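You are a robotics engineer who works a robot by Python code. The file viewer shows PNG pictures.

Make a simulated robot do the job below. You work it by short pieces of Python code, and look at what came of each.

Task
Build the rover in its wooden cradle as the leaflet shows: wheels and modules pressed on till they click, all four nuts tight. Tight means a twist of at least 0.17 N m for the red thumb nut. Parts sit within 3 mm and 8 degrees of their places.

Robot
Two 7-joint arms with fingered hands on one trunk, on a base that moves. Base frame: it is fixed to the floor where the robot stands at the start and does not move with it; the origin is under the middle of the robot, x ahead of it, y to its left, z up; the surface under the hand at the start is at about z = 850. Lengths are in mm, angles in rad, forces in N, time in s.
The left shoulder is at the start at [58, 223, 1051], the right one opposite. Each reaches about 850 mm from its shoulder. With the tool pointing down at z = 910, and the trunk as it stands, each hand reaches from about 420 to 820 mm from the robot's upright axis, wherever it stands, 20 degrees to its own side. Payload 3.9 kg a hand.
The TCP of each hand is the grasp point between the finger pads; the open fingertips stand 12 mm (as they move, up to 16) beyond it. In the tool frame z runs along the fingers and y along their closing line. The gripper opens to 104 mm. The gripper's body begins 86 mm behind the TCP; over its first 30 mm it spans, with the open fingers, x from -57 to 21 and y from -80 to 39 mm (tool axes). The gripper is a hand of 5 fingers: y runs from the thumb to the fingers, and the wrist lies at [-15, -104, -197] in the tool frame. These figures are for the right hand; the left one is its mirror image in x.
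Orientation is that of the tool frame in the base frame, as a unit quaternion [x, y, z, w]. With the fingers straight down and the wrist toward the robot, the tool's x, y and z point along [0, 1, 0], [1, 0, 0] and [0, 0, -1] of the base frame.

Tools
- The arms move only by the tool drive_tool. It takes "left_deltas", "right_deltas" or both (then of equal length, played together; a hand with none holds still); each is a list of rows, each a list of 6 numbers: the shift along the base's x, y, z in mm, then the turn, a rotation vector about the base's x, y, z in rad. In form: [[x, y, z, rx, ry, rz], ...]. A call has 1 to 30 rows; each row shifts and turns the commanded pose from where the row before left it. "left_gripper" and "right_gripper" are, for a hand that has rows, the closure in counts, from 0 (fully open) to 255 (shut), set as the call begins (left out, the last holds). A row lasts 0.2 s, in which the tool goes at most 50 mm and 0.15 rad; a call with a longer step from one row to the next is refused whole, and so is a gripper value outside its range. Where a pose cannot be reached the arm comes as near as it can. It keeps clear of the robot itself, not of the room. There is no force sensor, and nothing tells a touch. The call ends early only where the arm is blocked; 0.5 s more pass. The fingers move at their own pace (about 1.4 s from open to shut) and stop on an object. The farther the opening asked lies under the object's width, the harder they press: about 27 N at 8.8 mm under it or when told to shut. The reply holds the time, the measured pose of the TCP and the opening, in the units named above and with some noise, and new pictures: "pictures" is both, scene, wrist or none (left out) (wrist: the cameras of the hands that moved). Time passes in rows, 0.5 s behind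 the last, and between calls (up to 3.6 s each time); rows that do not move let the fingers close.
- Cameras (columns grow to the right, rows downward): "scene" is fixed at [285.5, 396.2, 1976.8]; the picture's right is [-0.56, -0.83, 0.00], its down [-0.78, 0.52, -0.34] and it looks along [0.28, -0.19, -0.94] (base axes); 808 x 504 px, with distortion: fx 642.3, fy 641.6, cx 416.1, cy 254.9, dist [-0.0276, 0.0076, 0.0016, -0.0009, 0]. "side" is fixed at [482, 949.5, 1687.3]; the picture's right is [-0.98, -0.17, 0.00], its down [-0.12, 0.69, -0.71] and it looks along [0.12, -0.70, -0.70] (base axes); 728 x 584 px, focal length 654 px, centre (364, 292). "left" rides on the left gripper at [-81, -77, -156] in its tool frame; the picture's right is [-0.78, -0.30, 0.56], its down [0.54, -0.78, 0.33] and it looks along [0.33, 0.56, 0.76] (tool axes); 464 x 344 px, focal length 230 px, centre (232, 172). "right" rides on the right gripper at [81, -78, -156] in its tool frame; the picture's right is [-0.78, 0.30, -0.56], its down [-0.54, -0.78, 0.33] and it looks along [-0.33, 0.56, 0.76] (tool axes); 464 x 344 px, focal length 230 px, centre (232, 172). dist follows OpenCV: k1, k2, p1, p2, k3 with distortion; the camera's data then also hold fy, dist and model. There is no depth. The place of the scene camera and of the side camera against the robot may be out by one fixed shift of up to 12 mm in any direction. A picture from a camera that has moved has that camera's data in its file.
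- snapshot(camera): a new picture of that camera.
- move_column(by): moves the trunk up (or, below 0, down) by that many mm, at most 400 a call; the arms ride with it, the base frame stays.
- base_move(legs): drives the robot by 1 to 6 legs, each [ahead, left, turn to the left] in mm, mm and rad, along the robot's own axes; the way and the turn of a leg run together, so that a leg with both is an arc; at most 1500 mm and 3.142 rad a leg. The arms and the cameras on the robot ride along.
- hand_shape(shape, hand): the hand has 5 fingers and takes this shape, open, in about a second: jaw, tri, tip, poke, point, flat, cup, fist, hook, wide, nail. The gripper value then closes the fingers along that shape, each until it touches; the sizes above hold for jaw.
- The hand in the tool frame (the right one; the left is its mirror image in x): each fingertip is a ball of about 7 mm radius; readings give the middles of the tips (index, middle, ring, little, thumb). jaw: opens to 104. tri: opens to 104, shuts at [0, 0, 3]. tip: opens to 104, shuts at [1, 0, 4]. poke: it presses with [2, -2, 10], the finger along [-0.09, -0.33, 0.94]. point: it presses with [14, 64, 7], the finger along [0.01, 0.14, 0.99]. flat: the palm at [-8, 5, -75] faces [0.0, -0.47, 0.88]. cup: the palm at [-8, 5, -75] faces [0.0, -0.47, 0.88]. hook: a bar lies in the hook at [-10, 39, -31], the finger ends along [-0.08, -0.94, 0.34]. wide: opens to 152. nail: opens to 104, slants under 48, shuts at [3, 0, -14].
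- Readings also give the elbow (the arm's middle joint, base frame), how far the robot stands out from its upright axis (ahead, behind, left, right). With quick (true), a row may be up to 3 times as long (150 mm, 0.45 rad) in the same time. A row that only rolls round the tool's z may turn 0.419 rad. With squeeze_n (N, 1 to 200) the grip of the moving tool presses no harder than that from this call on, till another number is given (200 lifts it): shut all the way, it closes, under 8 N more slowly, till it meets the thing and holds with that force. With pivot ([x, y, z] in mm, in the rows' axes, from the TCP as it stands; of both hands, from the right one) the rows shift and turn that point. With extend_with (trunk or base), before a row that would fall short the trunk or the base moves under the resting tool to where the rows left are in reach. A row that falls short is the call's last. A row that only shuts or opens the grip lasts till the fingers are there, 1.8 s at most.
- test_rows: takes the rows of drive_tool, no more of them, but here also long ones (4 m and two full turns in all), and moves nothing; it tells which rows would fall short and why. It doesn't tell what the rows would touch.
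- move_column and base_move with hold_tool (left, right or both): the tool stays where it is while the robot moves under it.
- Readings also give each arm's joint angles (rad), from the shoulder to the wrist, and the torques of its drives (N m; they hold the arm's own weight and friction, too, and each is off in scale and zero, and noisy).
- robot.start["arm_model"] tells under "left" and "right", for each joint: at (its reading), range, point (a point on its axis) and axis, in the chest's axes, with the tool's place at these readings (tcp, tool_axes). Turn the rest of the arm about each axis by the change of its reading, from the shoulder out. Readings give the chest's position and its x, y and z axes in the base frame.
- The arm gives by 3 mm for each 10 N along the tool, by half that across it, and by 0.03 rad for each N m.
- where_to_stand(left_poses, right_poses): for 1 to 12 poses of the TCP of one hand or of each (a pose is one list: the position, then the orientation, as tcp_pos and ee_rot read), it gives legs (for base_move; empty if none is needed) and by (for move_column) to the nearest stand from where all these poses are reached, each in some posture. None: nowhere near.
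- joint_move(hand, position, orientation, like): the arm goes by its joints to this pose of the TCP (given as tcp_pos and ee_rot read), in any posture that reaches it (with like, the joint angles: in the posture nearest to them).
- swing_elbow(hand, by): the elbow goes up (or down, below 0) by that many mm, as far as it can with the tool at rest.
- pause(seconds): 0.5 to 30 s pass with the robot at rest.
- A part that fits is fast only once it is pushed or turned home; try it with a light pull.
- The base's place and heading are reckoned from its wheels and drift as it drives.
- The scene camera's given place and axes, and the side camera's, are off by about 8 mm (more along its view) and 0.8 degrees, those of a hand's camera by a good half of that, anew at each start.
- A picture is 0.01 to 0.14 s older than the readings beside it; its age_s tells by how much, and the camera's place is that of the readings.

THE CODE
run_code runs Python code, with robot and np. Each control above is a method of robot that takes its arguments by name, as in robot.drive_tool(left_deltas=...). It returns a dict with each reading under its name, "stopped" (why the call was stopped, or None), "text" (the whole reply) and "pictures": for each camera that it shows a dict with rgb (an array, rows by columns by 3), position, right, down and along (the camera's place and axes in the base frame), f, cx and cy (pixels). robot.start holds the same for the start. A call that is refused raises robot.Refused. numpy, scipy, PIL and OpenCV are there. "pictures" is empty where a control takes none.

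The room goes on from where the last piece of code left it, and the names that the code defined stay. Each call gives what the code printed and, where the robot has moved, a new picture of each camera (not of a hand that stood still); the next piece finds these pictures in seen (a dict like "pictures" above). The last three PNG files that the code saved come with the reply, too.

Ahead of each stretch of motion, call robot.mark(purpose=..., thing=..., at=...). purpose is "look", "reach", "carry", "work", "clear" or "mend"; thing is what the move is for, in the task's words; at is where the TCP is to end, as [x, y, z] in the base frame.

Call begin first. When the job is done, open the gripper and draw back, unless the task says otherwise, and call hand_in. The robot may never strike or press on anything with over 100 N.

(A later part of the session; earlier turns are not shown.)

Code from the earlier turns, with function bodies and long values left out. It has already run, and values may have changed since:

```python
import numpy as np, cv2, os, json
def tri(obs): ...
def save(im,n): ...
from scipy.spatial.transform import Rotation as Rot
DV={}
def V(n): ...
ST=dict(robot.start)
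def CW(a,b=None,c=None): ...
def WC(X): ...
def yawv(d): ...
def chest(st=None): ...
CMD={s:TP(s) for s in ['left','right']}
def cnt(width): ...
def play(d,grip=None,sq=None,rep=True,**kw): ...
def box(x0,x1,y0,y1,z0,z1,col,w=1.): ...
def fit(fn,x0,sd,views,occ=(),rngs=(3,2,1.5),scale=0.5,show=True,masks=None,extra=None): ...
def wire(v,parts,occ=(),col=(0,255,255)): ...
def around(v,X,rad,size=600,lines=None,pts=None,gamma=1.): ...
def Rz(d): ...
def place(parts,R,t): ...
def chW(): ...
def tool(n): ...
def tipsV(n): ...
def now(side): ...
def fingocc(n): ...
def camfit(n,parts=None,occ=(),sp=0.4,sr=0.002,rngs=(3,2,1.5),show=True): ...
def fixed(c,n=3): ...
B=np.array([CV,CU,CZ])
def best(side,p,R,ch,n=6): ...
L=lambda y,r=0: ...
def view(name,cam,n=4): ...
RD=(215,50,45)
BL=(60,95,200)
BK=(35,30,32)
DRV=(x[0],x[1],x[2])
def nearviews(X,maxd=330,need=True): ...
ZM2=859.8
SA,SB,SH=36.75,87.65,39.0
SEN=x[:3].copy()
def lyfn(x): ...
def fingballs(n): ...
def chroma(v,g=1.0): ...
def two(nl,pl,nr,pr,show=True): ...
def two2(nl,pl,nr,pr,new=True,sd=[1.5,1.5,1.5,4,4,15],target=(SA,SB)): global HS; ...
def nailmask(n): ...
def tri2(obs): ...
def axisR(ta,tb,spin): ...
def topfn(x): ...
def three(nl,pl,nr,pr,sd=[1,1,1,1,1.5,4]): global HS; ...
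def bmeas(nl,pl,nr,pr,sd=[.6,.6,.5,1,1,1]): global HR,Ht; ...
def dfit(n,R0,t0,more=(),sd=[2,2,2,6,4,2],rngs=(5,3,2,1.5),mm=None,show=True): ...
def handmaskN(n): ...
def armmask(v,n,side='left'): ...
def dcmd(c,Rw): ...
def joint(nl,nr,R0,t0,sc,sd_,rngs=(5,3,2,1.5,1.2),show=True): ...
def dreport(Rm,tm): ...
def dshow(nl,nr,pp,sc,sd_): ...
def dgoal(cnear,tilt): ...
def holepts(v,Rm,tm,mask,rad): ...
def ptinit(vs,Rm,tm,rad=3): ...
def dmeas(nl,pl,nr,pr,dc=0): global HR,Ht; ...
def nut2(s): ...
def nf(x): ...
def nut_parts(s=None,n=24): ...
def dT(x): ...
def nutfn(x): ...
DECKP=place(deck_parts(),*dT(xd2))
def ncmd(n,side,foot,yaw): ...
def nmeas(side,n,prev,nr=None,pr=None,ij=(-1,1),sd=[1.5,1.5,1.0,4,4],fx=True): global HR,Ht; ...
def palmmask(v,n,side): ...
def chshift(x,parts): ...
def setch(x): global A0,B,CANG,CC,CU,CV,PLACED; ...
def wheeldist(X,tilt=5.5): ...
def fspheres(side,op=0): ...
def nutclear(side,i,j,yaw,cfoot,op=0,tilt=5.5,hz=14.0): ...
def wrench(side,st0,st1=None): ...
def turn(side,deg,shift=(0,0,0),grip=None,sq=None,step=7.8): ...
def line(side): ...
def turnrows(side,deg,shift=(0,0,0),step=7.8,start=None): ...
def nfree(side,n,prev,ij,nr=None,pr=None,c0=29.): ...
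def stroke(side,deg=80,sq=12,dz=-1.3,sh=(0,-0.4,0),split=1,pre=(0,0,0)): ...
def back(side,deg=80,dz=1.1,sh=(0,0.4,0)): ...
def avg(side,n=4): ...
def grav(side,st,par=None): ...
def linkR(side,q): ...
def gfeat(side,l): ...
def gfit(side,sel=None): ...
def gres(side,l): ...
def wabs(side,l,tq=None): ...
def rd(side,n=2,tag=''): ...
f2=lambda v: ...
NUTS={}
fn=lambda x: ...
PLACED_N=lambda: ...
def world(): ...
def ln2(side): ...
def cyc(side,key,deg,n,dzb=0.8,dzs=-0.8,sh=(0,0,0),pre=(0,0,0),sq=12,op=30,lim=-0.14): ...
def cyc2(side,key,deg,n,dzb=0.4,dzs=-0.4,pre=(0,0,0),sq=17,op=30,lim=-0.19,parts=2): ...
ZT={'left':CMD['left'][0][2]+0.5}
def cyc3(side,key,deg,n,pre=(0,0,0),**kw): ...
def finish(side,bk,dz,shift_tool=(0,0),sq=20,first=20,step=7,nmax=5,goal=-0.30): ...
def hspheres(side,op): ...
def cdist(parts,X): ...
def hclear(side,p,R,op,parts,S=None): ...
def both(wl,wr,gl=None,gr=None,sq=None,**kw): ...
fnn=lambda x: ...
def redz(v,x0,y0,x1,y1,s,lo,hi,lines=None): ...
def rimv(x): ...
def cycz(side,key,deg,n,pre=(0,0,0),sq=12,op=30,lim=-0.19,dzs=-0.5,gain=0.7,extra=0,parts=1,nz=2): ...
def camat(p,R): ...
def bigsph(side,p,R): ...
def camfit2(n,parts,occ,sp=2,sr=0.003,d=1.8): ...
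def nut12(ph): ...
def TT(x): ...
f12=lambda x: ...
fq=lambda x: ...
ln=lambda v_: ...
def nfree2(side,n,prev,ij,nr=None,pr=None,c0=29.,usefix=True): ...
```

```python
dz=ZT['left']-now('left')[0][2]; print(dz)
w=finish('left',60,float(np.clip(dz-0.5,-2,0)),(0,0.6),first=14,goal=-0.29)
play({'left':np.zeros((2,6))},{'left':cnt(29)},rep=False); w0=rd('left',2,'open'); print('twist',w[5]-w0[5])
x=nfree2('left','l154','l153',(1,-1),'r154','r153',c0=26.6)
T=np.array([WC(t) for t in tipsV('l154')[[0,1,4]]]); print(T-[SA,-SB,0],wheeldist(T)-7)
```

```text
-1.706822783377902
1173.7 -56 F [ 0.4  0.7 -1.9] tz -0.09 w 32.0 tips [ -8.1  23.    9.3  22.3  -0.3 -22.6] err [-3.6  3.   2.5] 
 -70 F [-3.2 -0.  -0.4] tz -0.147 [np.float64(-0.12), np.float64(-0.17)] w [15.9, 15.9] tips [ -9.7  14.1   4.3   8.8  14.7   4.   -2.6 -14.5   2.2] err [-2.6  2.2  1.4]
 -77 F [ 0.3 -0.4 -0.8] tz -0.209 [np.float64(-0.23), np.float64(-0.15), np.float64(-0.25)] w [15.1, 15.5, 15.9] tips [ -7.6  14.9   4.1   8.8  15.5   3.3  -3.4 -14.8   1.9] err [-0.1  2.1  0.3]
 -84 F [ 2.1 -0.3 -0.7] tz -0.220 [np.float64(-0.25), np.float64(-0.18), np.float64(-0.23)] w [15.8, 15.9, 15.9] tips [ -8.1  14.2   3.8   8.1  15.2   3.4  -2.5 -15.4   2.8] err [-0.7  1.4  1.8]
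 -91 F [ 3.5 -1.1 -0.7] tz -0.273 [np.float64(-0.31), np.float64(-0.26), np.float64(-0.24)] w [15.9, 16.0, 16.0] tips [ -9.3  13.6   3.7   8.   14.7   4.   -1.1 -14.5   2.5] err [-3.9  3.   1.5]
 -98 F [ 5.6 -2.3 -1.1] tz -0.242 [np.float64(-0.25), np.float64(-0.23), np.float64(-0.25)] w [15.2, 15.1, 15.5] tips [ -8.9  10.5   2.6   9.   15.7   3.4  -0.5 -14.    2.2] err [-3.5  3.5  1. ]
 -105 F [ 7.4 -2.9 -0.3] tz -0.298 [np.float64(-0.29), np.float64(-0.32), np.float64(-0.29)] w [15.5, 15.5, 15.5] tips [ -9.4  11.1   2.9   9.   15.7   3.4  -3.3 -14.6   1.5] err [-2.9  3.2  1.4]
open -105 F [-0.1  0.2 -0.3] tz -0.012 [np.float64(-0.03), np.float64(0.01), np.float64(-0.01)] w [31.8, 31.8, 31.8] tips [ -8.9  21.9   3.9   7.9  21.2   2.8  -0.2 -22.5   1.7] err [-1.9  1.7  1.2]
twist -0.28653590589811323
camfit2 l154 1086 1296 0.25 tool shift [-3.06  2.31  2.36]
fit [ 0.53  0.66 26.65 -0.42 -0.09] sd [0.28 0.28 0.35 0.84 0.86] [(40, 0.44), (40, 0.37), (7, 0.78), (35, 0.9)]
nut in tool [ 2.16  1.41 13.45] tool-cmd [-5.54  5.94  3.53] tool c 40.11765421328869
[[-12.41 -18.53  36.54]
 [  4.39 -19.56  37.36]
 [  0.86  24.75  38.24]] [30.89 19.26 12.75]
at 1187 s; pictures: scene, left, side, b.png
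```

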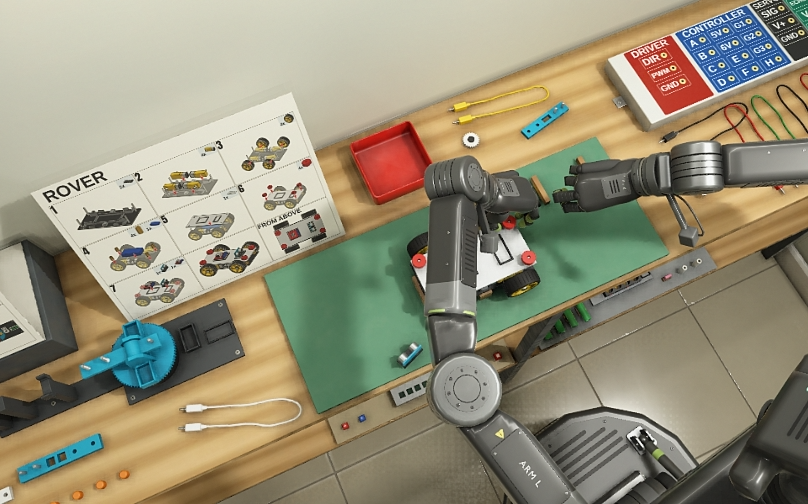

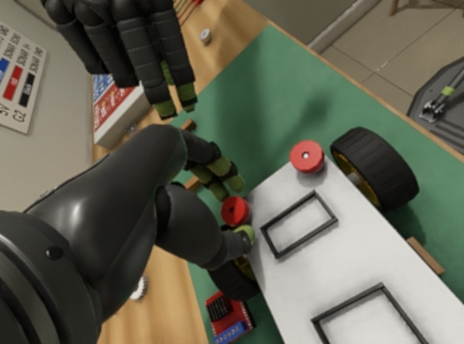

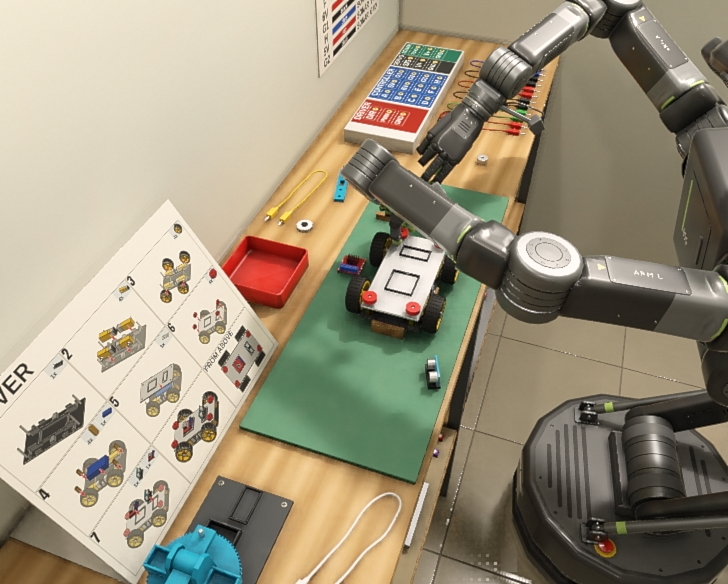

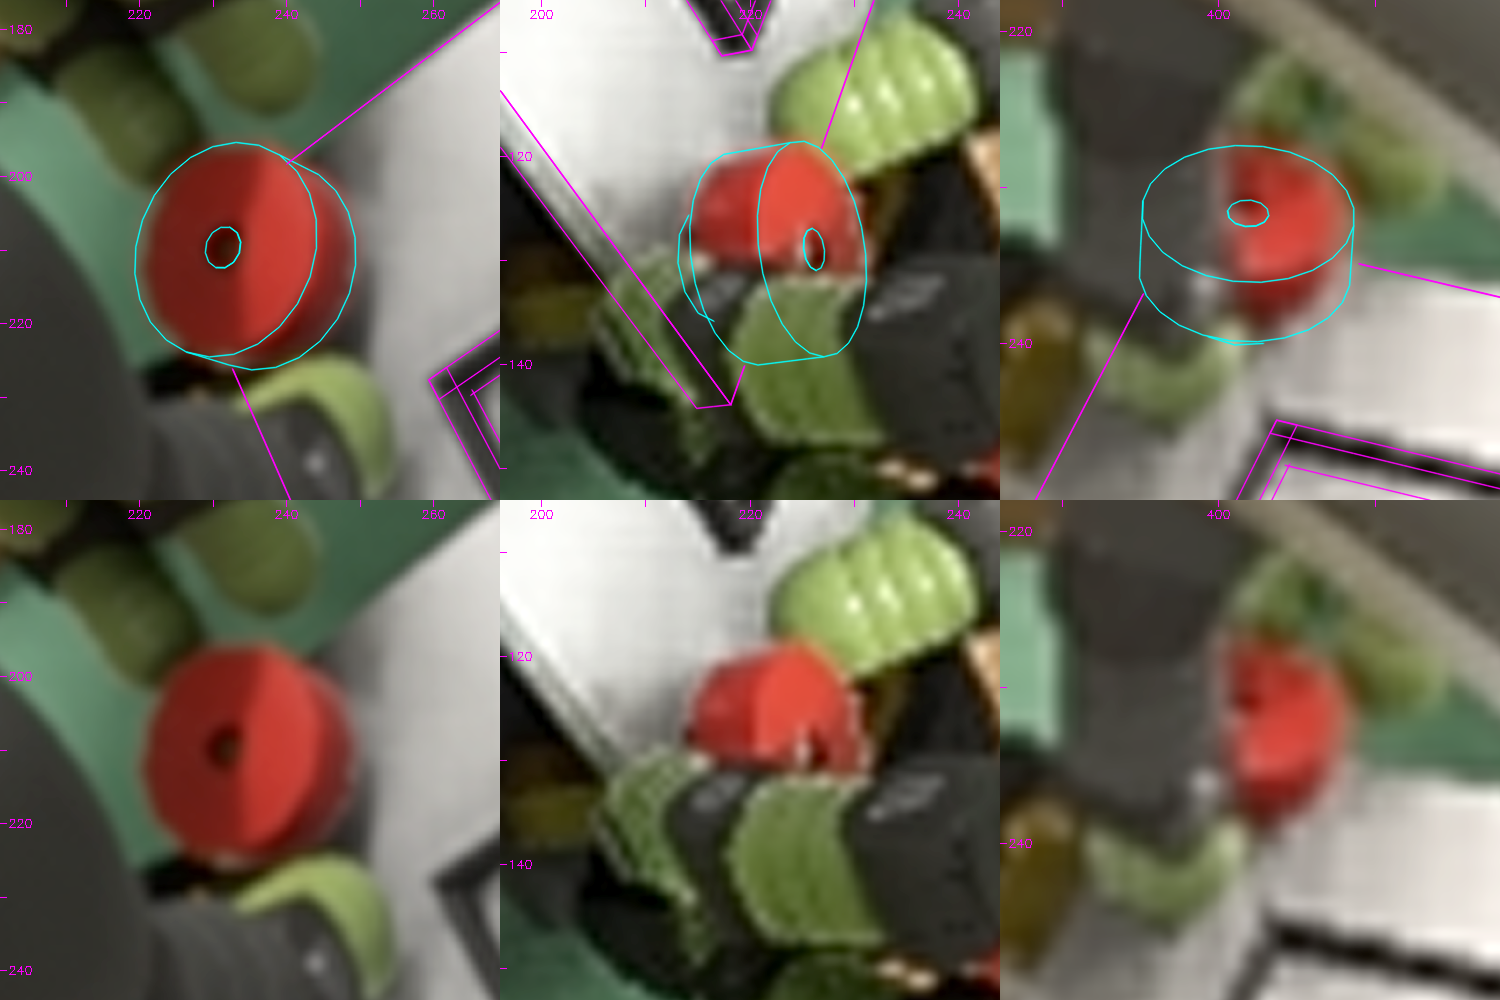

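```python
NUTS['FR']=place(nut_parts(),np.eye(3),CW(SA+0.5,-SB+0.5,26.6))
XD=np.array([DRV[0],DRV[1],ZM2+10]); XS=np.array([SEN[0],SEN[1],ZM2+15])
nd=nearviews(XD,330); print(nd); ns=nearviews(XS,330); print(ns)
def azel(n,X):
    d=V(n)['position']-X; return round(np.degrees(np.arctan2(d[1],d[0]))),round(np.degrees(np.arcsin(d[2]/np.linalg.norm(d))))
print([(n,azel(n,XD)) for d,n in nd]); print([(n,azel(n,XS)) for d,n in ns])
```

```text
[(152, 'l139'), (152, 'l140'), (171, 'l138'), (179, 'r130'), (179, 'r131'), (181, 'l135'), (182, 'l136'), (183, 'l134'), (185, 'l133'), (187, 'l137'), (197, 'r129'), (210, 'l151'), (214, 'l152'), (214, 'l153'), (222, 'l154'), (224, 'l55'), (226, 'r75'), (231, 'r71'), (231, 'r71a'), (234, 'r74'), (235, 'l39'), (235, 'l39b'), (235, 'l40'), (235, 'l41'), (235, 'l42'), (235, 'l43'), (235, 'l44'), (235, 'r79'), (235, 'r80'), (235, 'r81'), (235, 'r82'), (235, 'r83'), (235, 'r84'), (235, 'r85'), (235, 'r86'), (235, 'r87'), (235, 'r88'), (235, 'r89'), (235, 'r90'), (235, 'r91'), (235, 'r92'), (236, 'l37'), (236, 'l38'), (236, 'l45'), (242, 'r73'), (244, 'r72'), (245, 'l36'), (248, 'r70'), (260, 'r6'), (261, 'r26'), (267, 'r30'), (270, 'r28'), (270, 'r31'), (270, 'r5'), (282, 'l57'), (282, 'l58'), (282, 'l59'), (298, 'l56'), (298, 'r59'), (300, 'r18'), (301, 'r19'), (313, 'r137'), (315, 'l120'), (316, 'r138'), (316, 'r140'), (317, 'l115'), (317, 'l117'), (317, 'r136'), (317, 'r139'), (317, 'r76'), (317, 'r77'), (317, 'r78'), (318, 'l116'), (318, 'l118'), (318, 'r17'), (320, 'r52'), (322, 'r58'), (324, 'l113'), (326, 'l112'), (328, 'l111')]
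[(70, 'l75'), (71, 'l74'), (71, 'l77'), (72, 'l73'), (78, 'l76'), (81, 'l78'), (85, 'l72'), (124, 'l54'), (141, 'l53'), (143, 'r10'), (144, 'r9'), (145, 'r13'), (153, 'r7'), (153, 'r8'), (162, 'r25'), (165, 'l57'), (166, 'l58'), (166, 'l59'), (169, 'l122'), (169, 'l123'), (173, 'l114'), (173, 'l119'), (175, 'l52'), (178, 'r24'), (181, 'l56'), (181, 'l71'), (182, 'r23'), (186, 'r22'), (187, 'l70'), (188, 'l66'), (188, 'l66b'), (189, 'l69'), (191, 'l67'), (191, 'l68'), (198, 'l108'), (201, 'l107'), (216, 'l106'), (224, 'r63'), (227, 'r64'), (229, 'r62'), (235, 'r61'), (241, 'r60'), (258, 'l51'), (266, 'r66'), (285, 'r65'), (292, 'r56'), (293, 'r57'), (294, 'r55'), (298, 'r68'), (299, 'r67'), (302, 'r54'), (305, 'r53'), (312, 'r52'), (315, 'r47'), (316, 'r46'), (316, 'r48'), (329, 'r45')]
[('l139', (-113, 76)), ('l140', (-110, 76)), ('l138', (-113, 77)), ('r130', (-174, 59)), ('r131', (-174, 59)), ('l135', (166, 66)), ('l136', (166, 66)), ('l134', (166, 66)), ('l133', (166, 66)), ('l137', (167, 67)), ('r129', (-174, 63)), ('l151', (148, 58)), ('l152', (150, 58)), ('l153', (149, 58)), ('l154', (156, 55)), ('l55', (165, 62)), ('r75', (148, 56)), ('r71', (173, 39)), ('r71a', (173, 39)), ('r74', (148, 58)), ('l39', (165, 34)), ('l39b', (165, 34)), ('l40', (165, 34)), ('l41', (165, 34)), ('l42', (165, 34)), ('l43', (165, 33)), ('l44', (165, 33)), ('r79', (-167, 46)), ('r80', (-167, 45)), ('r81', (-167, 45)), ('r82', (-167, 45)), ('r83', (-167, 45)), ('r84', (-167, 45)), ('r85', (-167, 46)), ('r86', (-167, 46)), ('r87', (-167, 46)), ('r88', (-167, 46)), ('r89', (-167, 46)), ('r90', (-167, 46)), ('r91', (-167, 46)), ('r92', (-167, 46)), ('l37', (173, 53)), ('l38', (165, 34)), ('l45', (165, 34)), ('r73', (148, 59)), ('r72', (150, 64)), ('l36', (177, 58)), ('r70', (173, 42)), ('r6',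 (-134, 38)), ('r26', (139, 53)), ('r30', (145, 53)), ('r28', (144, 53)), ('r31', (147, 52)), ('r5', (-133, 41)), ('l57', (145, 30)), ('l58', (145, 30)), ('l59', (145, 30)), ('l56', (145, 33)), ('r59', (-133, 34)), ('r18', (155, 39)), ('r19', (156, 39)), ('r137', (171, 40)), ('l120', (154, 39)), ('r138', (172, 40)), ('r140', (173, 40)), ('l115', (153, 40)), ('l117', (153, 40)), ('r136', (171, 41)), ('r139', (172, 40)), ('r76', (-130, 49)), ('r77', (-130, 49)), ('r78', (-130, 49)), ('l116', (154, 40)), ('l118', (153, 40)), ('r17', (154, 38)), ('r52', (-153, 30)), ('r58', (-132, 39)), ('l113', (152, 39)), ('l112', (152, 40)), ('l111', (152, 40))]
[('l75', (-147, 60)), ('l74', (-142, 63)), ('l77', (-147, 61)), ('l73', (-142, 63)), ('l76', (-149, 65)), ('l78', (-146, 66)), ('l72', (-134, 65)), ('l54', (117, 78)), ('l53', (119, 79)), ('r10', (-125, 77)), ('r9', (-125, 76)), ('r13', (-121, 74)), ('r7', (-118, 79)), ('r8', (-126, 77)), ('r25', (-63, 49)), ('l57', (-135, 61)), ('l58', (-136, 61)), ('l59', (-136, 61)), ('l122', (70, 86)), ('l123', (70, 86)), ('l114', (83, 86)), ('l119', (78, 85)), ('l52', (119, 81)), ('r24', (-62, 52)), ('l56', (-136, 64)), ('l71', (-151, 84)), ('r23', (-59, 46)), ('r22', (-61, 50)), ('l70', (-151, 84)), ('l66', (-169, 81)), ('l66b', (-169, 81)), ('l69', (-153, 84)), ('l67', (-152, 84)), ('l68', (-152, 84)), ('l108', (139, 50)), ('l107', (139, 51)), ('l106', (141, 54)), ('r63', (-139, 11)), ('r64', (-140, 11)), ('r62', (-140, 11)), ('r61', (-142, 12)), ('r60', (-142, 16)), ('l51', (-147, 30)), ('r66', (-128, 29)), ('r65', (-128, 32)), ('r56', (-125, 8)), ('r57', (-126, 8)), ('r55', (-126, 8)), ('r68', (-112, 33)), ('r67', (-111, 35)), ('r54', (-127, 9)), ('r53', (-128, 12)), ('r52', (-105, 24)), ('r47', (-49, 33)), ('r46', (-48, 33)), ('r48', (-47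, 32)), ('r45', (-46, 33))]
at 1187 s; pictures: none, as the robot has not moved
```

```python
dn=['l139','r129','l152','l137','r6','r59','r26','r18']
ims=[around(V(n),XD,38,490,gamma=.65) for n in dn]
save(np.vstack([np.hstack(ims[:4]),np.hstack(ims[4:])]),'a.png')
sn=['l75','l54','r25','l57','l122','l108','r63','r47']
ims=[around(V(n),XS,38,490,gamma=.65) for n in sn]
save(np.vstack([np.hstack(ims[:4]),np.hstack(ims[4:])]),'b.png')
vs=fixed('side',10)
save(np.hstack([around(vs,XD,38,600,gamma=.65),around(vs,XS,38,600,gamma=.65)]),'c.png')
```

```text
at 1187 s; pictures: a.png, b.png, c.png
```

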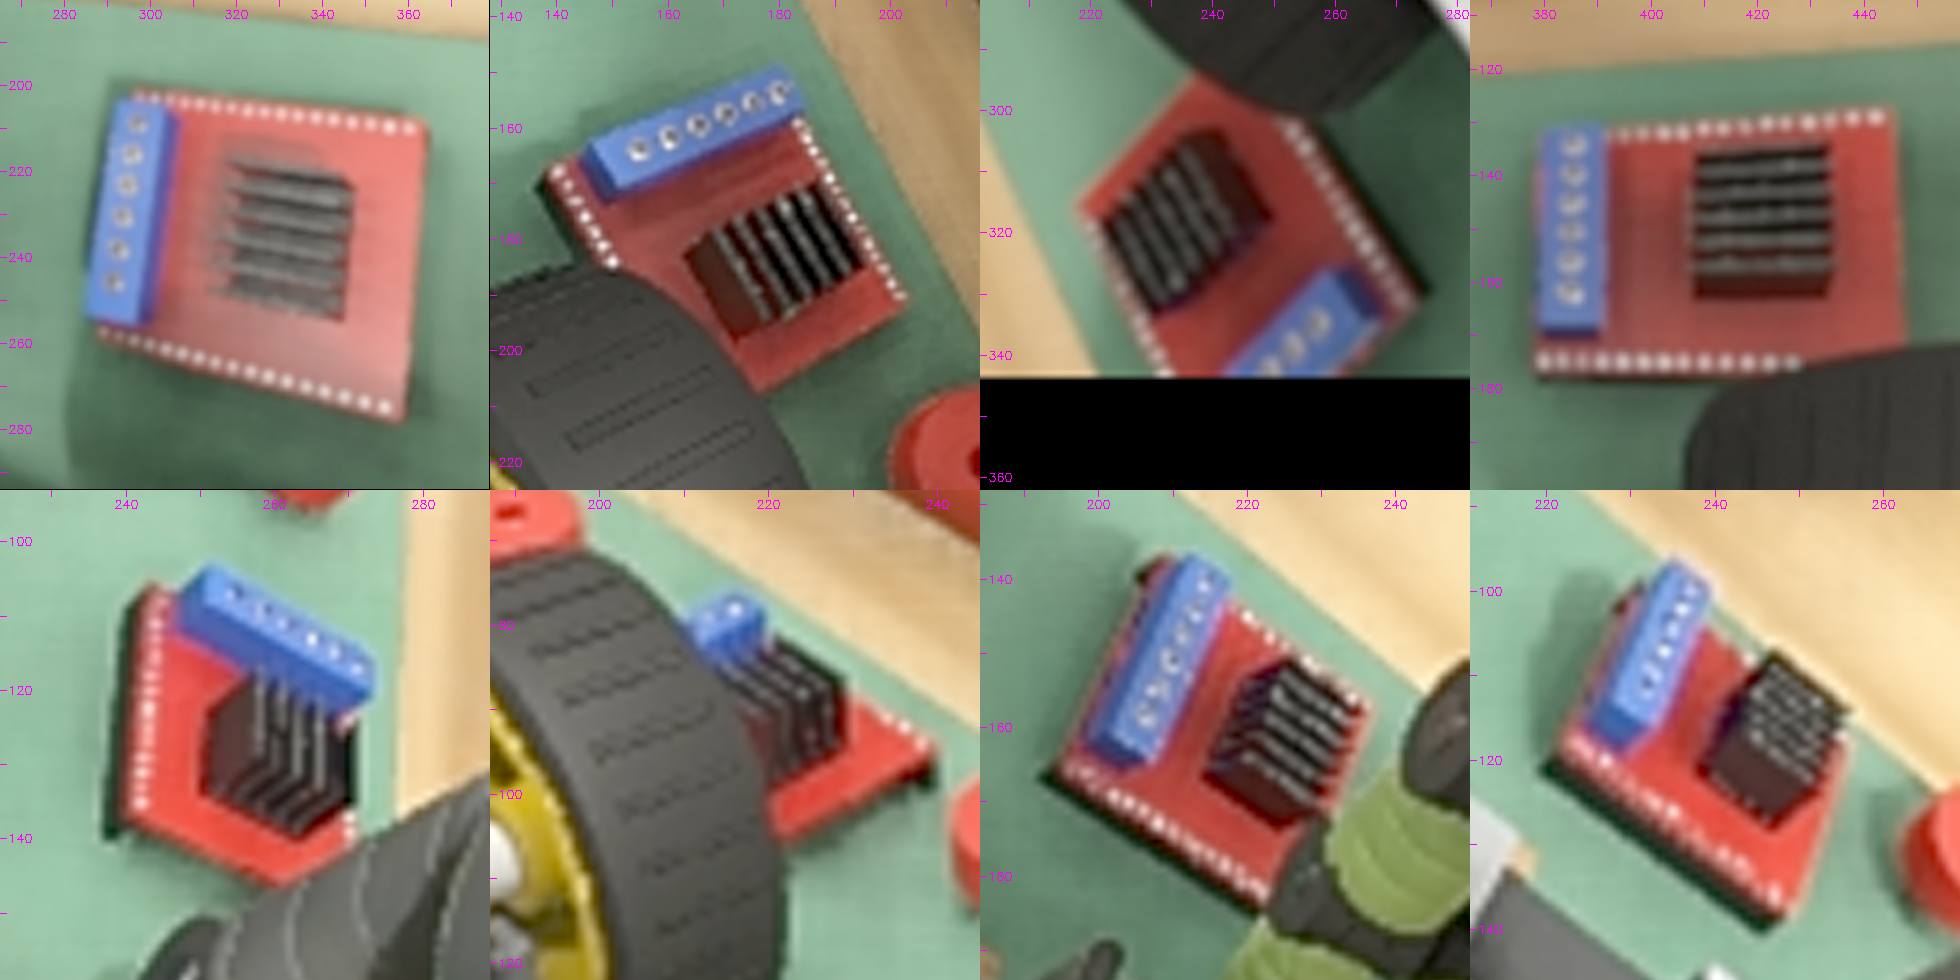

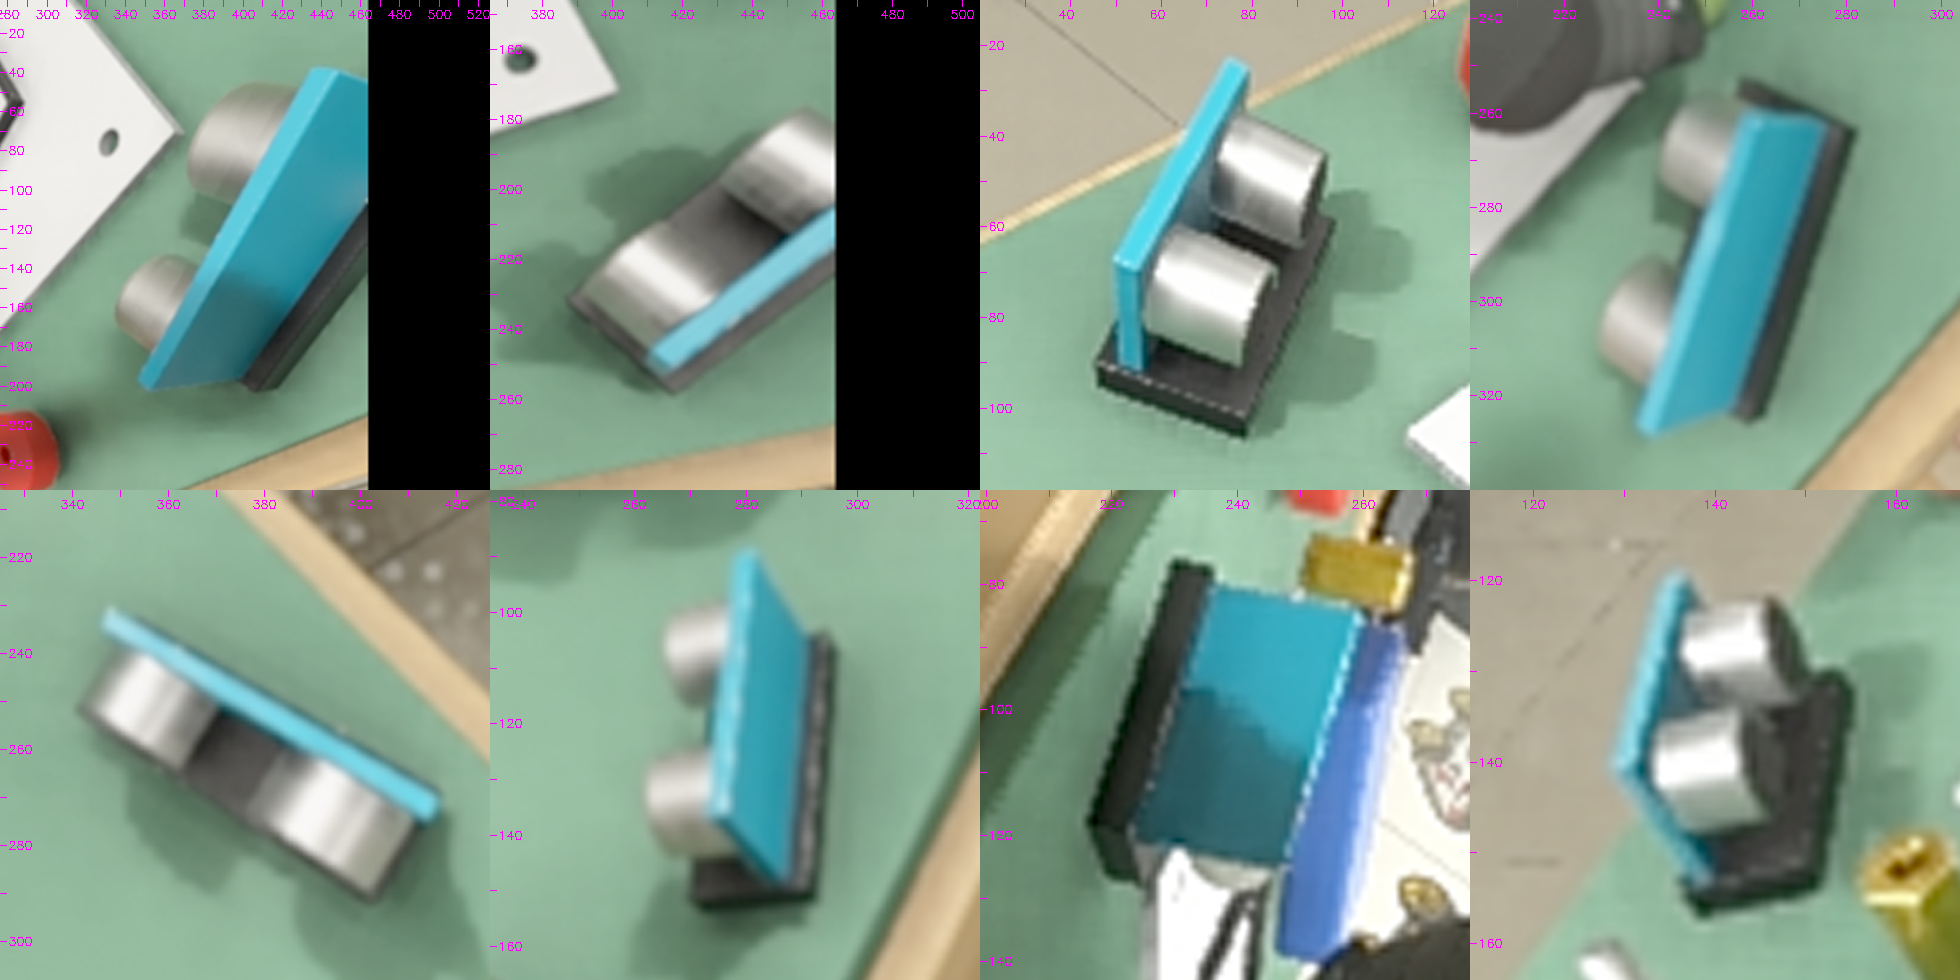

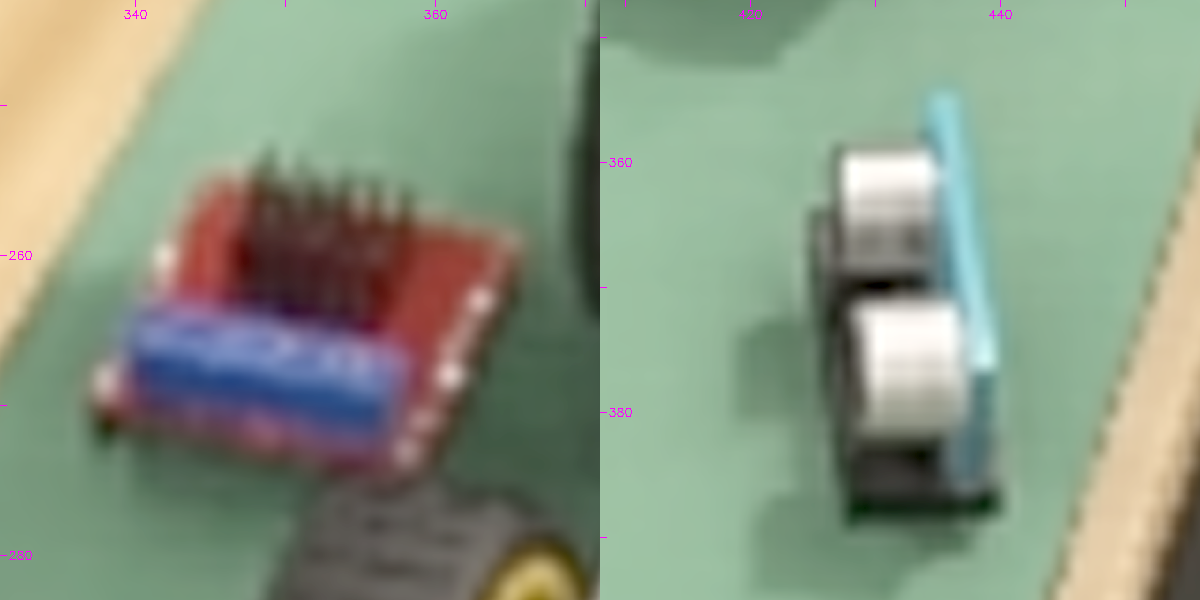

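```python
BKc=(25,25,27)
def drv2(s):
    return [box(-s['hx'],s['hx'],-s['hy'],s['hy'],s['z0'],s['z1'],RD),box(-s['sx'],s['sx'],s['sy0'],s['sy1'],s['z1'],s['sz'],BK,w=.5),box(-s['tx'],s['tx'],s['ty0'],s['ty1'],s['z1'],s['tz'],BL),
            box(s['fx']-2.6,s['fx'],-s['fy'],s['fy'],0,s['z0'],BKc),box(-s['fx'],-s['fx']+2.6,-s['fy'],s['fy'],0,s['z0'],BKc)]
D2=dict(hx=20.3,hy=22.2,z0=6.5,z1=8.3,sx=9.0,sy0=-13.5,sy1=3.0,sz=22.,tx=16.5,ty0=13.5,ty1=21.,tz=18.3,fx=20.,fy=22.)
keys=list(D2)
def fd(x): s=dict(zip(keys,x[3:])); return place(drv2(s),Rz(x[2]),[x[0],x[1],ZM2])
dv=['l139','l138','r129','r130','l137','l135','l152','l154','r6','r26','r18','r30']
x0=np.r_[DRV[0]+0.8,DRV[1]+0.8,DRV[2],[D2[k] for k in keys]]
occw=world()[:56+len(DECKP)+len(chW())]
# older views were taken before wheels were on: no occluders there
xs=x0
for it in range(2):
    xs=fit(fd,xs,[2,2,2]+[1.5]*len(keys),[V(n) for n in dv[:8]],occ=world(),rngs=(3,2,1.5))
print(dict(zip(keys,xs[3:].round(1))))
ims=[around(V(n),XD,36,490,lines=wire(V(n),fd(xs)),gamma=.65) for n in ['l139','r129','l152','l137','r6','r130','r26','r18']]
save(np.vstack([np.hstack(ims[:4]),np.hstack(ims[4:])]),'a.png')
```

```text
fit [668.46  68.32  -6.15  19.94  22.19   6.8    7.24   9.38 -13.47   2.46  21.8   15.13  14.26  22.58  14.95  19.93  21.88] sd [0.1  0.17 0.2  0.07 0.19 0.31 0.24 0.11 0.22 0.29 0.36 0.17 0.19 0.26 0.33 0.13 0.2 ] [(202, 0.28), (205, 0.4), (191, 0.36), (172, 0.51), (219, 0.23), (229, 0.21), (159, 0.43), (113, 0.92)]
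fit [668.48  68.14  -6.11  19.95  22.06   6.86   7.11   9.41 -13.28   2.54  21.69  15.04  14.48  22.89  14.65  19.96  22.34] sd [0.1  0.22 0.22 0.07 0.22 0.31 0.24 0.11 0.25 0.31 0.36 0.17 0.23 0.29 0.34 0.13 0.35] [(197, 0.26), (201, 0.37), (194, 0.39), (170, 0.48), (210, 0.24), (221, 0.18), (158, 0.4), (109, 0.96)]
{'hx': np.float64(19.9), 'hy': np.float64(22.1), 'z0': np.float64(6.9), 'z1': np.float64(7.1), 'sx': np.float64(9.4), 'sy0': np.float64(-13.3), 'sy1': np.float64(2.5), 'sz': np.float64(21.7), 'tx': np.float64(15.0), 'ty0': np.float64(14.5), 'ty1': np.float64(22.9), 'tz': np.float64(14.6), 'fx': np.float64(20.0), 'fy': np.float64(22.3)}
at 1187 s; pictures: a.png
```

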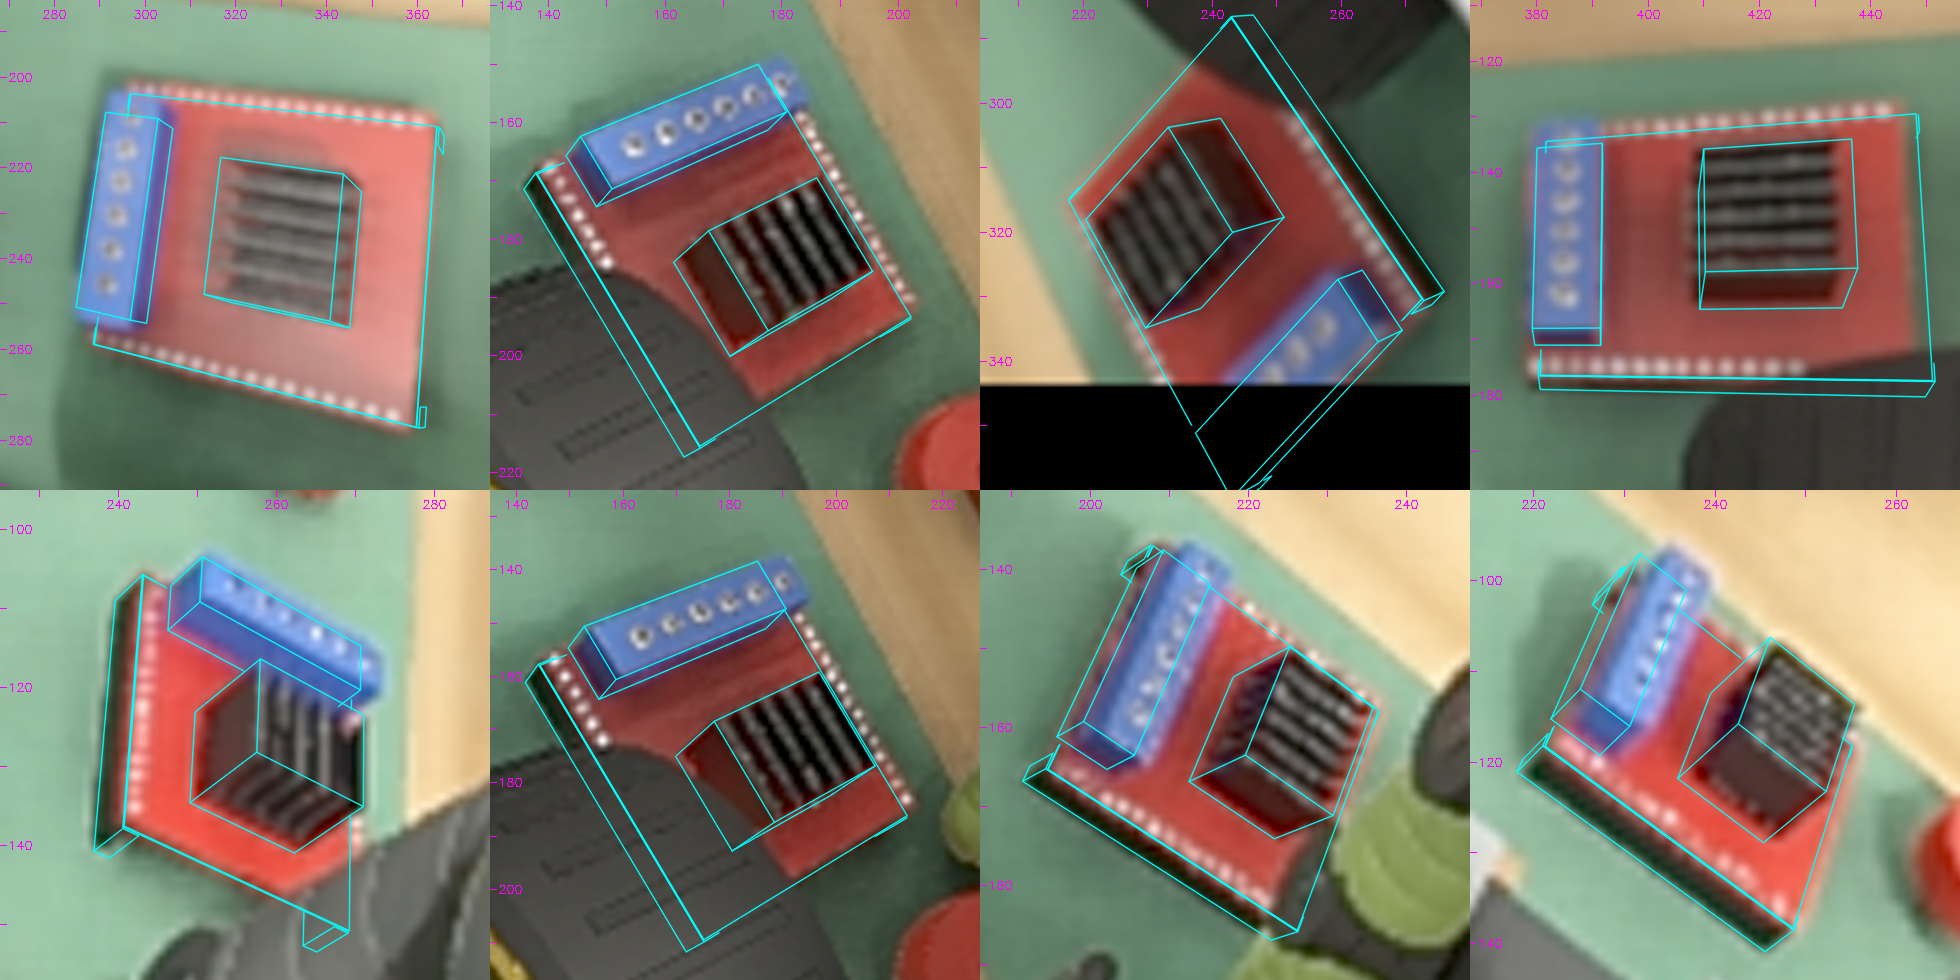

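```python
obs={'l139':[(297.0,209.1),(295.8,216.0),(294.9,223.0),(294.0,230.5),(292.8,238.1),(291.6,246.0)],
'r129':[(180.2,153.8),(175.4,155.6),(170.9,157.4),(165.9,159.6),(160.5,161.7),(155.1,163.9)],
'l137':[(385.8,134.4),(385.6,139.9),(385.4,145.3),(385.3,150.8),(385.1,156.2),(384.9,161.8)],
'r6':[(271.0,117.3),(267.9,115.2),(264.8,113.1),None,(258.6,109.4),(255.0,107.1)]}
P_=[]
for k in range(6):
    X,r=tri([(V(n),obs[n][k]) for n in obs if obs[n][k]]); P_.append(X); print(X-[0,0,ZM2],r)
P_=np.array(P_); d=P_[0]-P_[-1]; print(np.degrees(np.arctan2(d[1],d[0])),P_.mean(0))
D2=dict(hx=20.,hy=22.,z0=7.6,z1=9.4,sx=9.,sy0=-13.,sy1=3.,sz=23.,tx=16.5,ty0=13.,ty1=21.,tz=P_[:,2].mean()-ZM2-0.3,fx=20.,fy=22.)
x0=np.r_[668.8,69.3,-6.3,[D2[k] for k in keys]]
sd=[1,1,1]+[.7]*len(keys); sd[3+keys.index('tz')]=0.3
dv=['l139','l138','r129','r130','l137','l152','r6','r26','r18']
xs=fit(fd,x0,sd,[V(n) for n in dv[:6]],occ=world(),rngs=(2,1.5,1.5))
print(dict(zip(keys,xs[3:].round(1))))
ims=[around(V(n),XD,36,490,lines=wire(V(n),fd(xs)),gamma=.65) for n in ['l139','r129','l152','l137','r6','r130','r26','r18']]
save(np.vstack([np.hstack(ims[:4]),np.hstack(ims[4:])]),'a.png')
```

```text
[685.22  84.56  16.07] [array([-0. , -0.9]), array([-1.1,  0.2]), array([0.7, 0. ]), array([ 0.3, -0.2])]
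[680.13  85.21  16.31] [array([-0.2, -0.7]), array([-1. ,  0.2]), array([ 0.6, -0.2]), array([ 0.2, -0.1])]
[675.15  85.74  16.66] [array([-0.4, -0.6]), array([-1.1,  0.3]), array([ 0.7, -0.4]), array([0.2, 0. ])]
[670.01  86.13  17.1 ] [array([-0.6, -0.7]), array([-0.9,  0.2]), array([ 1. , -0.5])]
[665.1   86.73  17.01] [array([-0.6, -0.9]), array([-0.7,  0.2]), array([ 1. , -0.3]), array([-0.2, -0.2])]
[659.88  87.31  17.3 ] [array([-0.7, -0.9]), array([-0.8,  0.2]), array([ 1. , -0.2]), array([-0. , -0.1])]
-6.201958709758787 [672.58  85.95 876.54]
fit [668.25  69.    -6.58  19.9   21.55   7.72   8.4    9.26 -13.84   2.62  22.84  15.41  13.22  21.72  16.31  19.75  21.77] sd [0.1  0.19 0.26 0.09 0.21 0.42 0.24 0.12 0.27 0.32 0.35 0.19 0.21 0.26 0.24 0.2  0.41] [(137, 0.35), (132, 0.36), (187, 0.37), (158, 0.39), (219, 0.36), (134, 0.49)]
{'hx': np.float64(19.9), 'hy': np.float64(21.5), 'z0': np.float64(7.7), 'z1': np.float64(8.4), 'sx': np.float64(9.3), 'sy0': np.float64(-13.8), 'sy1': np.float64(2.6), 'sz': np.float64(22.8), 'tx': np.float64(15.4), 'ty0': np.float64(13.2), 'ty1': np.float64(21.7), 'tz': np.float64(16.3), 'fx': np.float64(19.7), 'fy': np.float64(21.8)}
at 1187 s; pictures: a.png
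```

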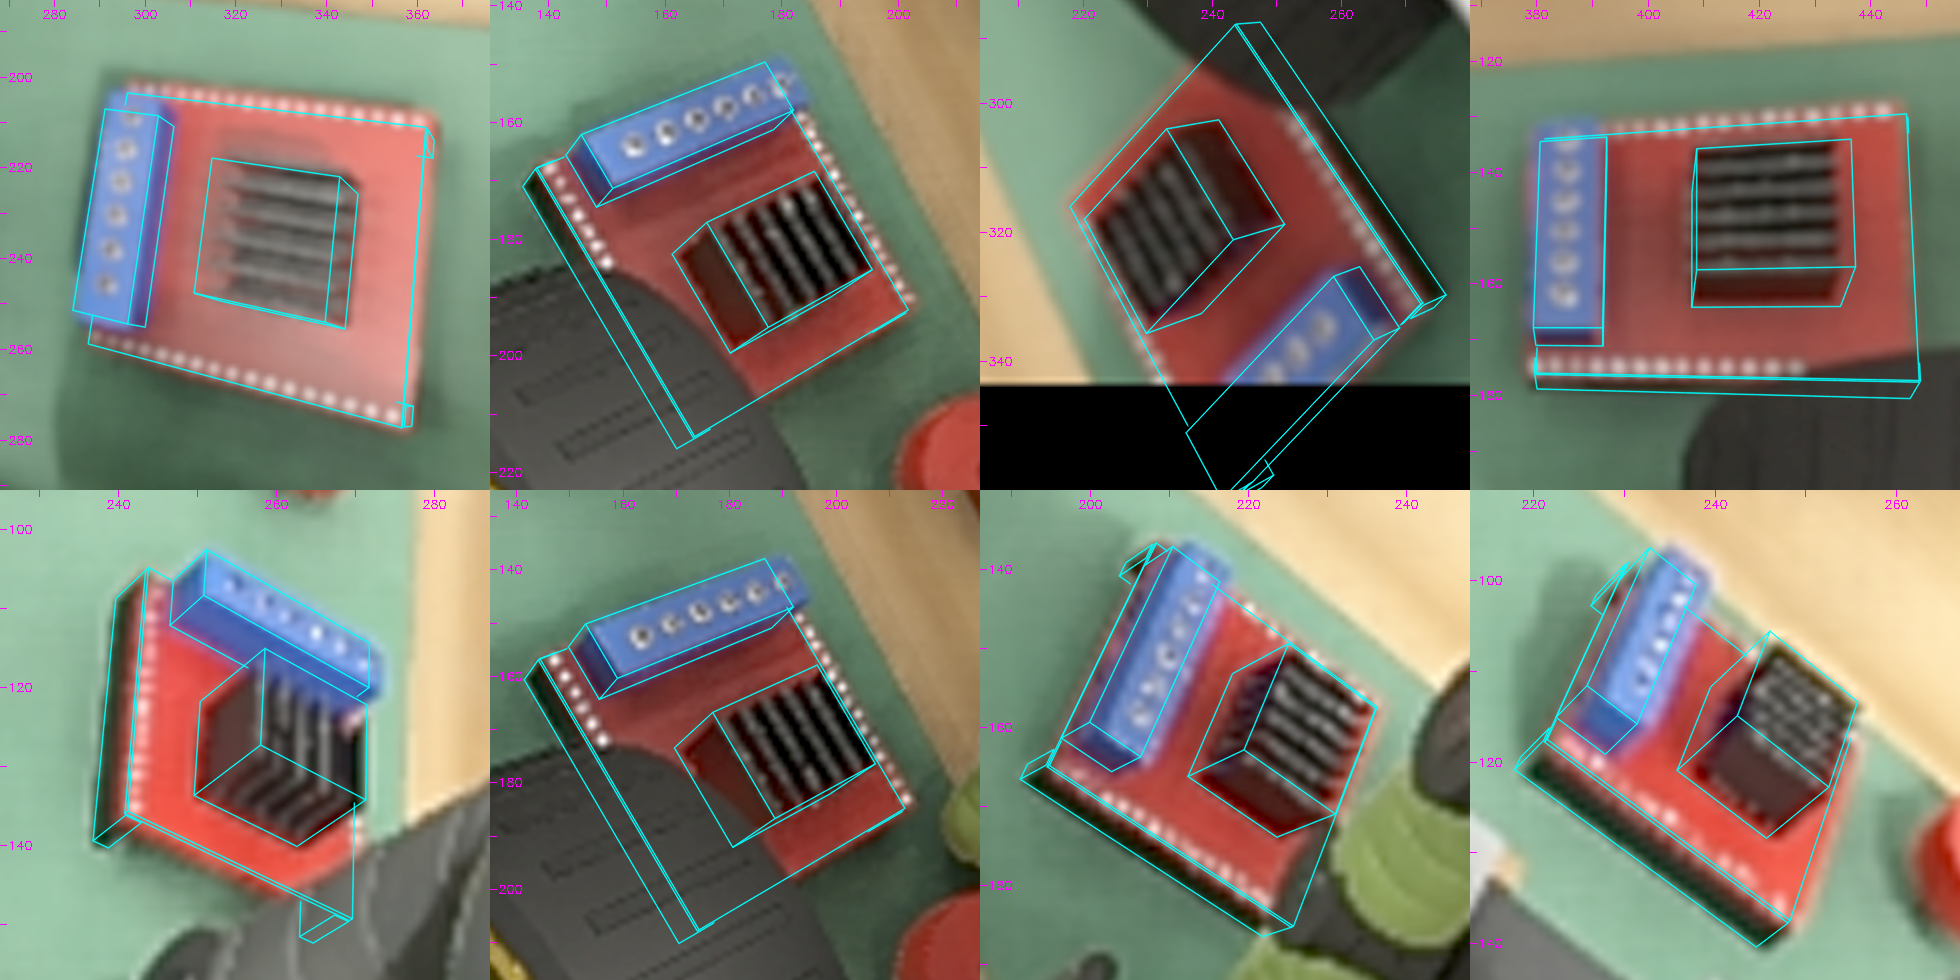

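```python
q4=lambda R:Rot.from_matrix(R).as_quat().tolist()
DRV=(668.6,69.1,-6.3)
Pd=np.array([DRV[0],DRV[1],ZM2+18])+4*yawv(83.7); Pp=CW(0,28-4,27+18)
Ps=np.array([SEN[0],SEN[1],ZM2+24]); Pq=CW(0,-51.6,27+24)
poses=[list(Pd)+q4(L(83.7)),list(Pd+[0,0,70])+q4(L(83.7)),list(Pp)+q4(L(-99.8)),list(Pp+[0,0,30])+q4(L(-99.8))]
r=robot.where_to_stand(left_poses=[[float(v) for v in p] for p in poses]); print(r['text'][:600])
poses2=[list(Pd)+q4(L(-96.3)),list(Pd+[0,0,70])+q4(L(-96.3)),list(Pp)+q4(L(80.2)),list(Pp+[0,0,30])+q4(L(80.2))]
r=robot.where_to_stand(left_poses=[[float(v) for v in p] for p in poses2]); print(r['text'][:600])
c,Rc_=chest(); print(c)
for dx,dy in((0,0),(40,0),(0,-60),(40,-60),(0,-120),(40,-120),(0,-180),(60,-100)):
    ch=(c+[dx,dy,0],Rc_)
    print((dx,dy),'pick',best('left',Pd,L(83.7),ch),'| up',best('left',Pd+[0,0,70],L(83.7),ch),'| place',best('left',Pp,L(-99.8),ch))
    print('      rev',best('left',Pd,L(-96.3),ch),'| up',best('left',Pd+[0,0,70],L(-96.3),ch),'| place',best('left',Pp,L(80.2),ch))
```

```text
legs: [[150.0, -150.0, 0.0]]
by: 0.0
legs: [[150.0, -150.0, 0.0]]
by: 0.0
[  10.3   28.2 1054.1]
(0, 0) pick NO | up NO | place m0.52 [ 1.8  0.5 -1.4  1.1  2.1 -1.5 -1.1] el z 1064
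      rev NO | up NO | place m0.26 [ 2.3  0.  -2.3  1.3  1.9 -1.6  2.3] el z 1218
(40, 0) pick m0.13 [ 1.9 -0.2 -1.9  0.5  1.4 -1.9  2.1] el z 1082 | up m0.07 [ 2.  -0.3 -1.9  0.3  1.5 -1.9  2. ] el z 1113 | place m0.58 [ 1.8  0.6 -1.4  1.4  2.1 -1.4 -1. ] el z 1061
      rev m0.56 [ 1.7  0.2 -1.4  0.6  2.  -1.4 -1.2] el z 1049 | up m0.49 [ 1.9  0.1 -1.7  0.5  2.4 -1.5 -1.3] el z 1107 | place m0.27 [ 2.4  0.1 -2.3  1.5  1.9 -1.6  2.4] el z 1239
(0, -60) pick NO | up NO | place m0.45 [ 1.8  0.6 -1.4  1.1  2.1 -1.6 -1.2] el z 1063
      rev NO | up NO | place m0.22 [ 2.4  0.2 -2.3  1.4  1.8 -1.6  2.3] el z 1226
(40, -60) pick m0.24 [ 2.1 -0.1 -2.3  0.8  1.8 -1.7  2.2] el z 1139 | up m0.24 [ 2.2 -0.1 -2.3  0.7  1.9 -1.8  2.1] el z 1169 | place m0.51 [ 1.8  0.7 -1.4  1.3  2.1 -1.5 -1.1] el z 1060
      rev m0.52 [ 1.7  0.3 -1.4  0.7  2.1 -1.5 -1.3] el z 1048 | up m0.47 [ 1.9  0.3 -1.7  0.6  2.4 -1.5 -1.3] el z 1109 | place m0.23 [ 2.4  0.2 -2.3  1.6  1.9 -1.6  2.4] el z 1244
(0, -120) pick m0.22 [ 1.9  0.  -1.9  0.6  1.3 -1.8  2. ] el z 1084 | up m0.21 [ 2.1 -0.1 -2.4  0.5  1.8 -1.7  1.8] el z 1138 | place m0.43 [ 2.   0.7 -1.8  1.   2.4 -1.5 -1.4] el z 1114
      rev NO | up NO | place m0.18 [ 2.4  0.3 -2.4  1.5  1.8 -1.6  2.2] el z 1227
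(40, -120) pick m0.22 [ 2.1  0.  -2.3  1.   1.8 -1.6  2.2] el z 1156 | up m0.22 [ 2.2  0.  -2.3  0.9  1.9 -1.7  2.1] el z 1188 | place m0.43 [ 2.1  0.8 -1.9  1.3  2.4 -1.4 -1.3] el z 1120
      rev m0.47 [ 1.8  0.4 -1.8  0.7  2.4 -1.5 -1.5] el z 1076 | up m0.42 [ 1.9  0.3 -1.8  0.6  2.4 -1.6 -1.4] el z 1109 | place m0.18 [ 2.5  0.4 -2.4  1.6  1.8 -1.6  2.3] el z 1242
(0, -180) pick m0.24 [ 1.9  0.2 -1.9  0.7  1.3 -1.8  2. ] el z 1089 | up m0.19 [ 2.1  0.1 -2.4  0.6  1.8 -1.7  1.9] el z 1158 | place m0.41 [ 2.   0.7 -1.9  0.9  2.4 -1.6 -1.6] el z 1112
      rev NO | up NO | place m0.15 [ 2.4  0.5 -2.4  1.5  1.7 -1.5  2.2] el z 1223
(60, -100) pick m0.23 [ 2.2  0.  -2.3  1.1  1.8 -1.6  2.3] el z 1167 | up m0.23 [ 2.3  0.  -2.3  1.   1.9 -1.7  2.2] el z 1200 | place m0.48 [ 1.8  0.9 -1.4  1.4  2.1 -1.5 -1.1] el z 1058
      rev m0.52 [ 1.7  0.5 -1.4  0.9  2.1 -1.5 -1.3] el z 1044 | up m0.45 [ 2.   0.4 -1.8  0.8  2.4 -1.5 -1.3] el z 1115 | place m0.20 [ 2.5  0.3 -2.4  1.7  1.8 -1.6  2.4] el z 1250
at 1187 s; pictures: scene, side
```

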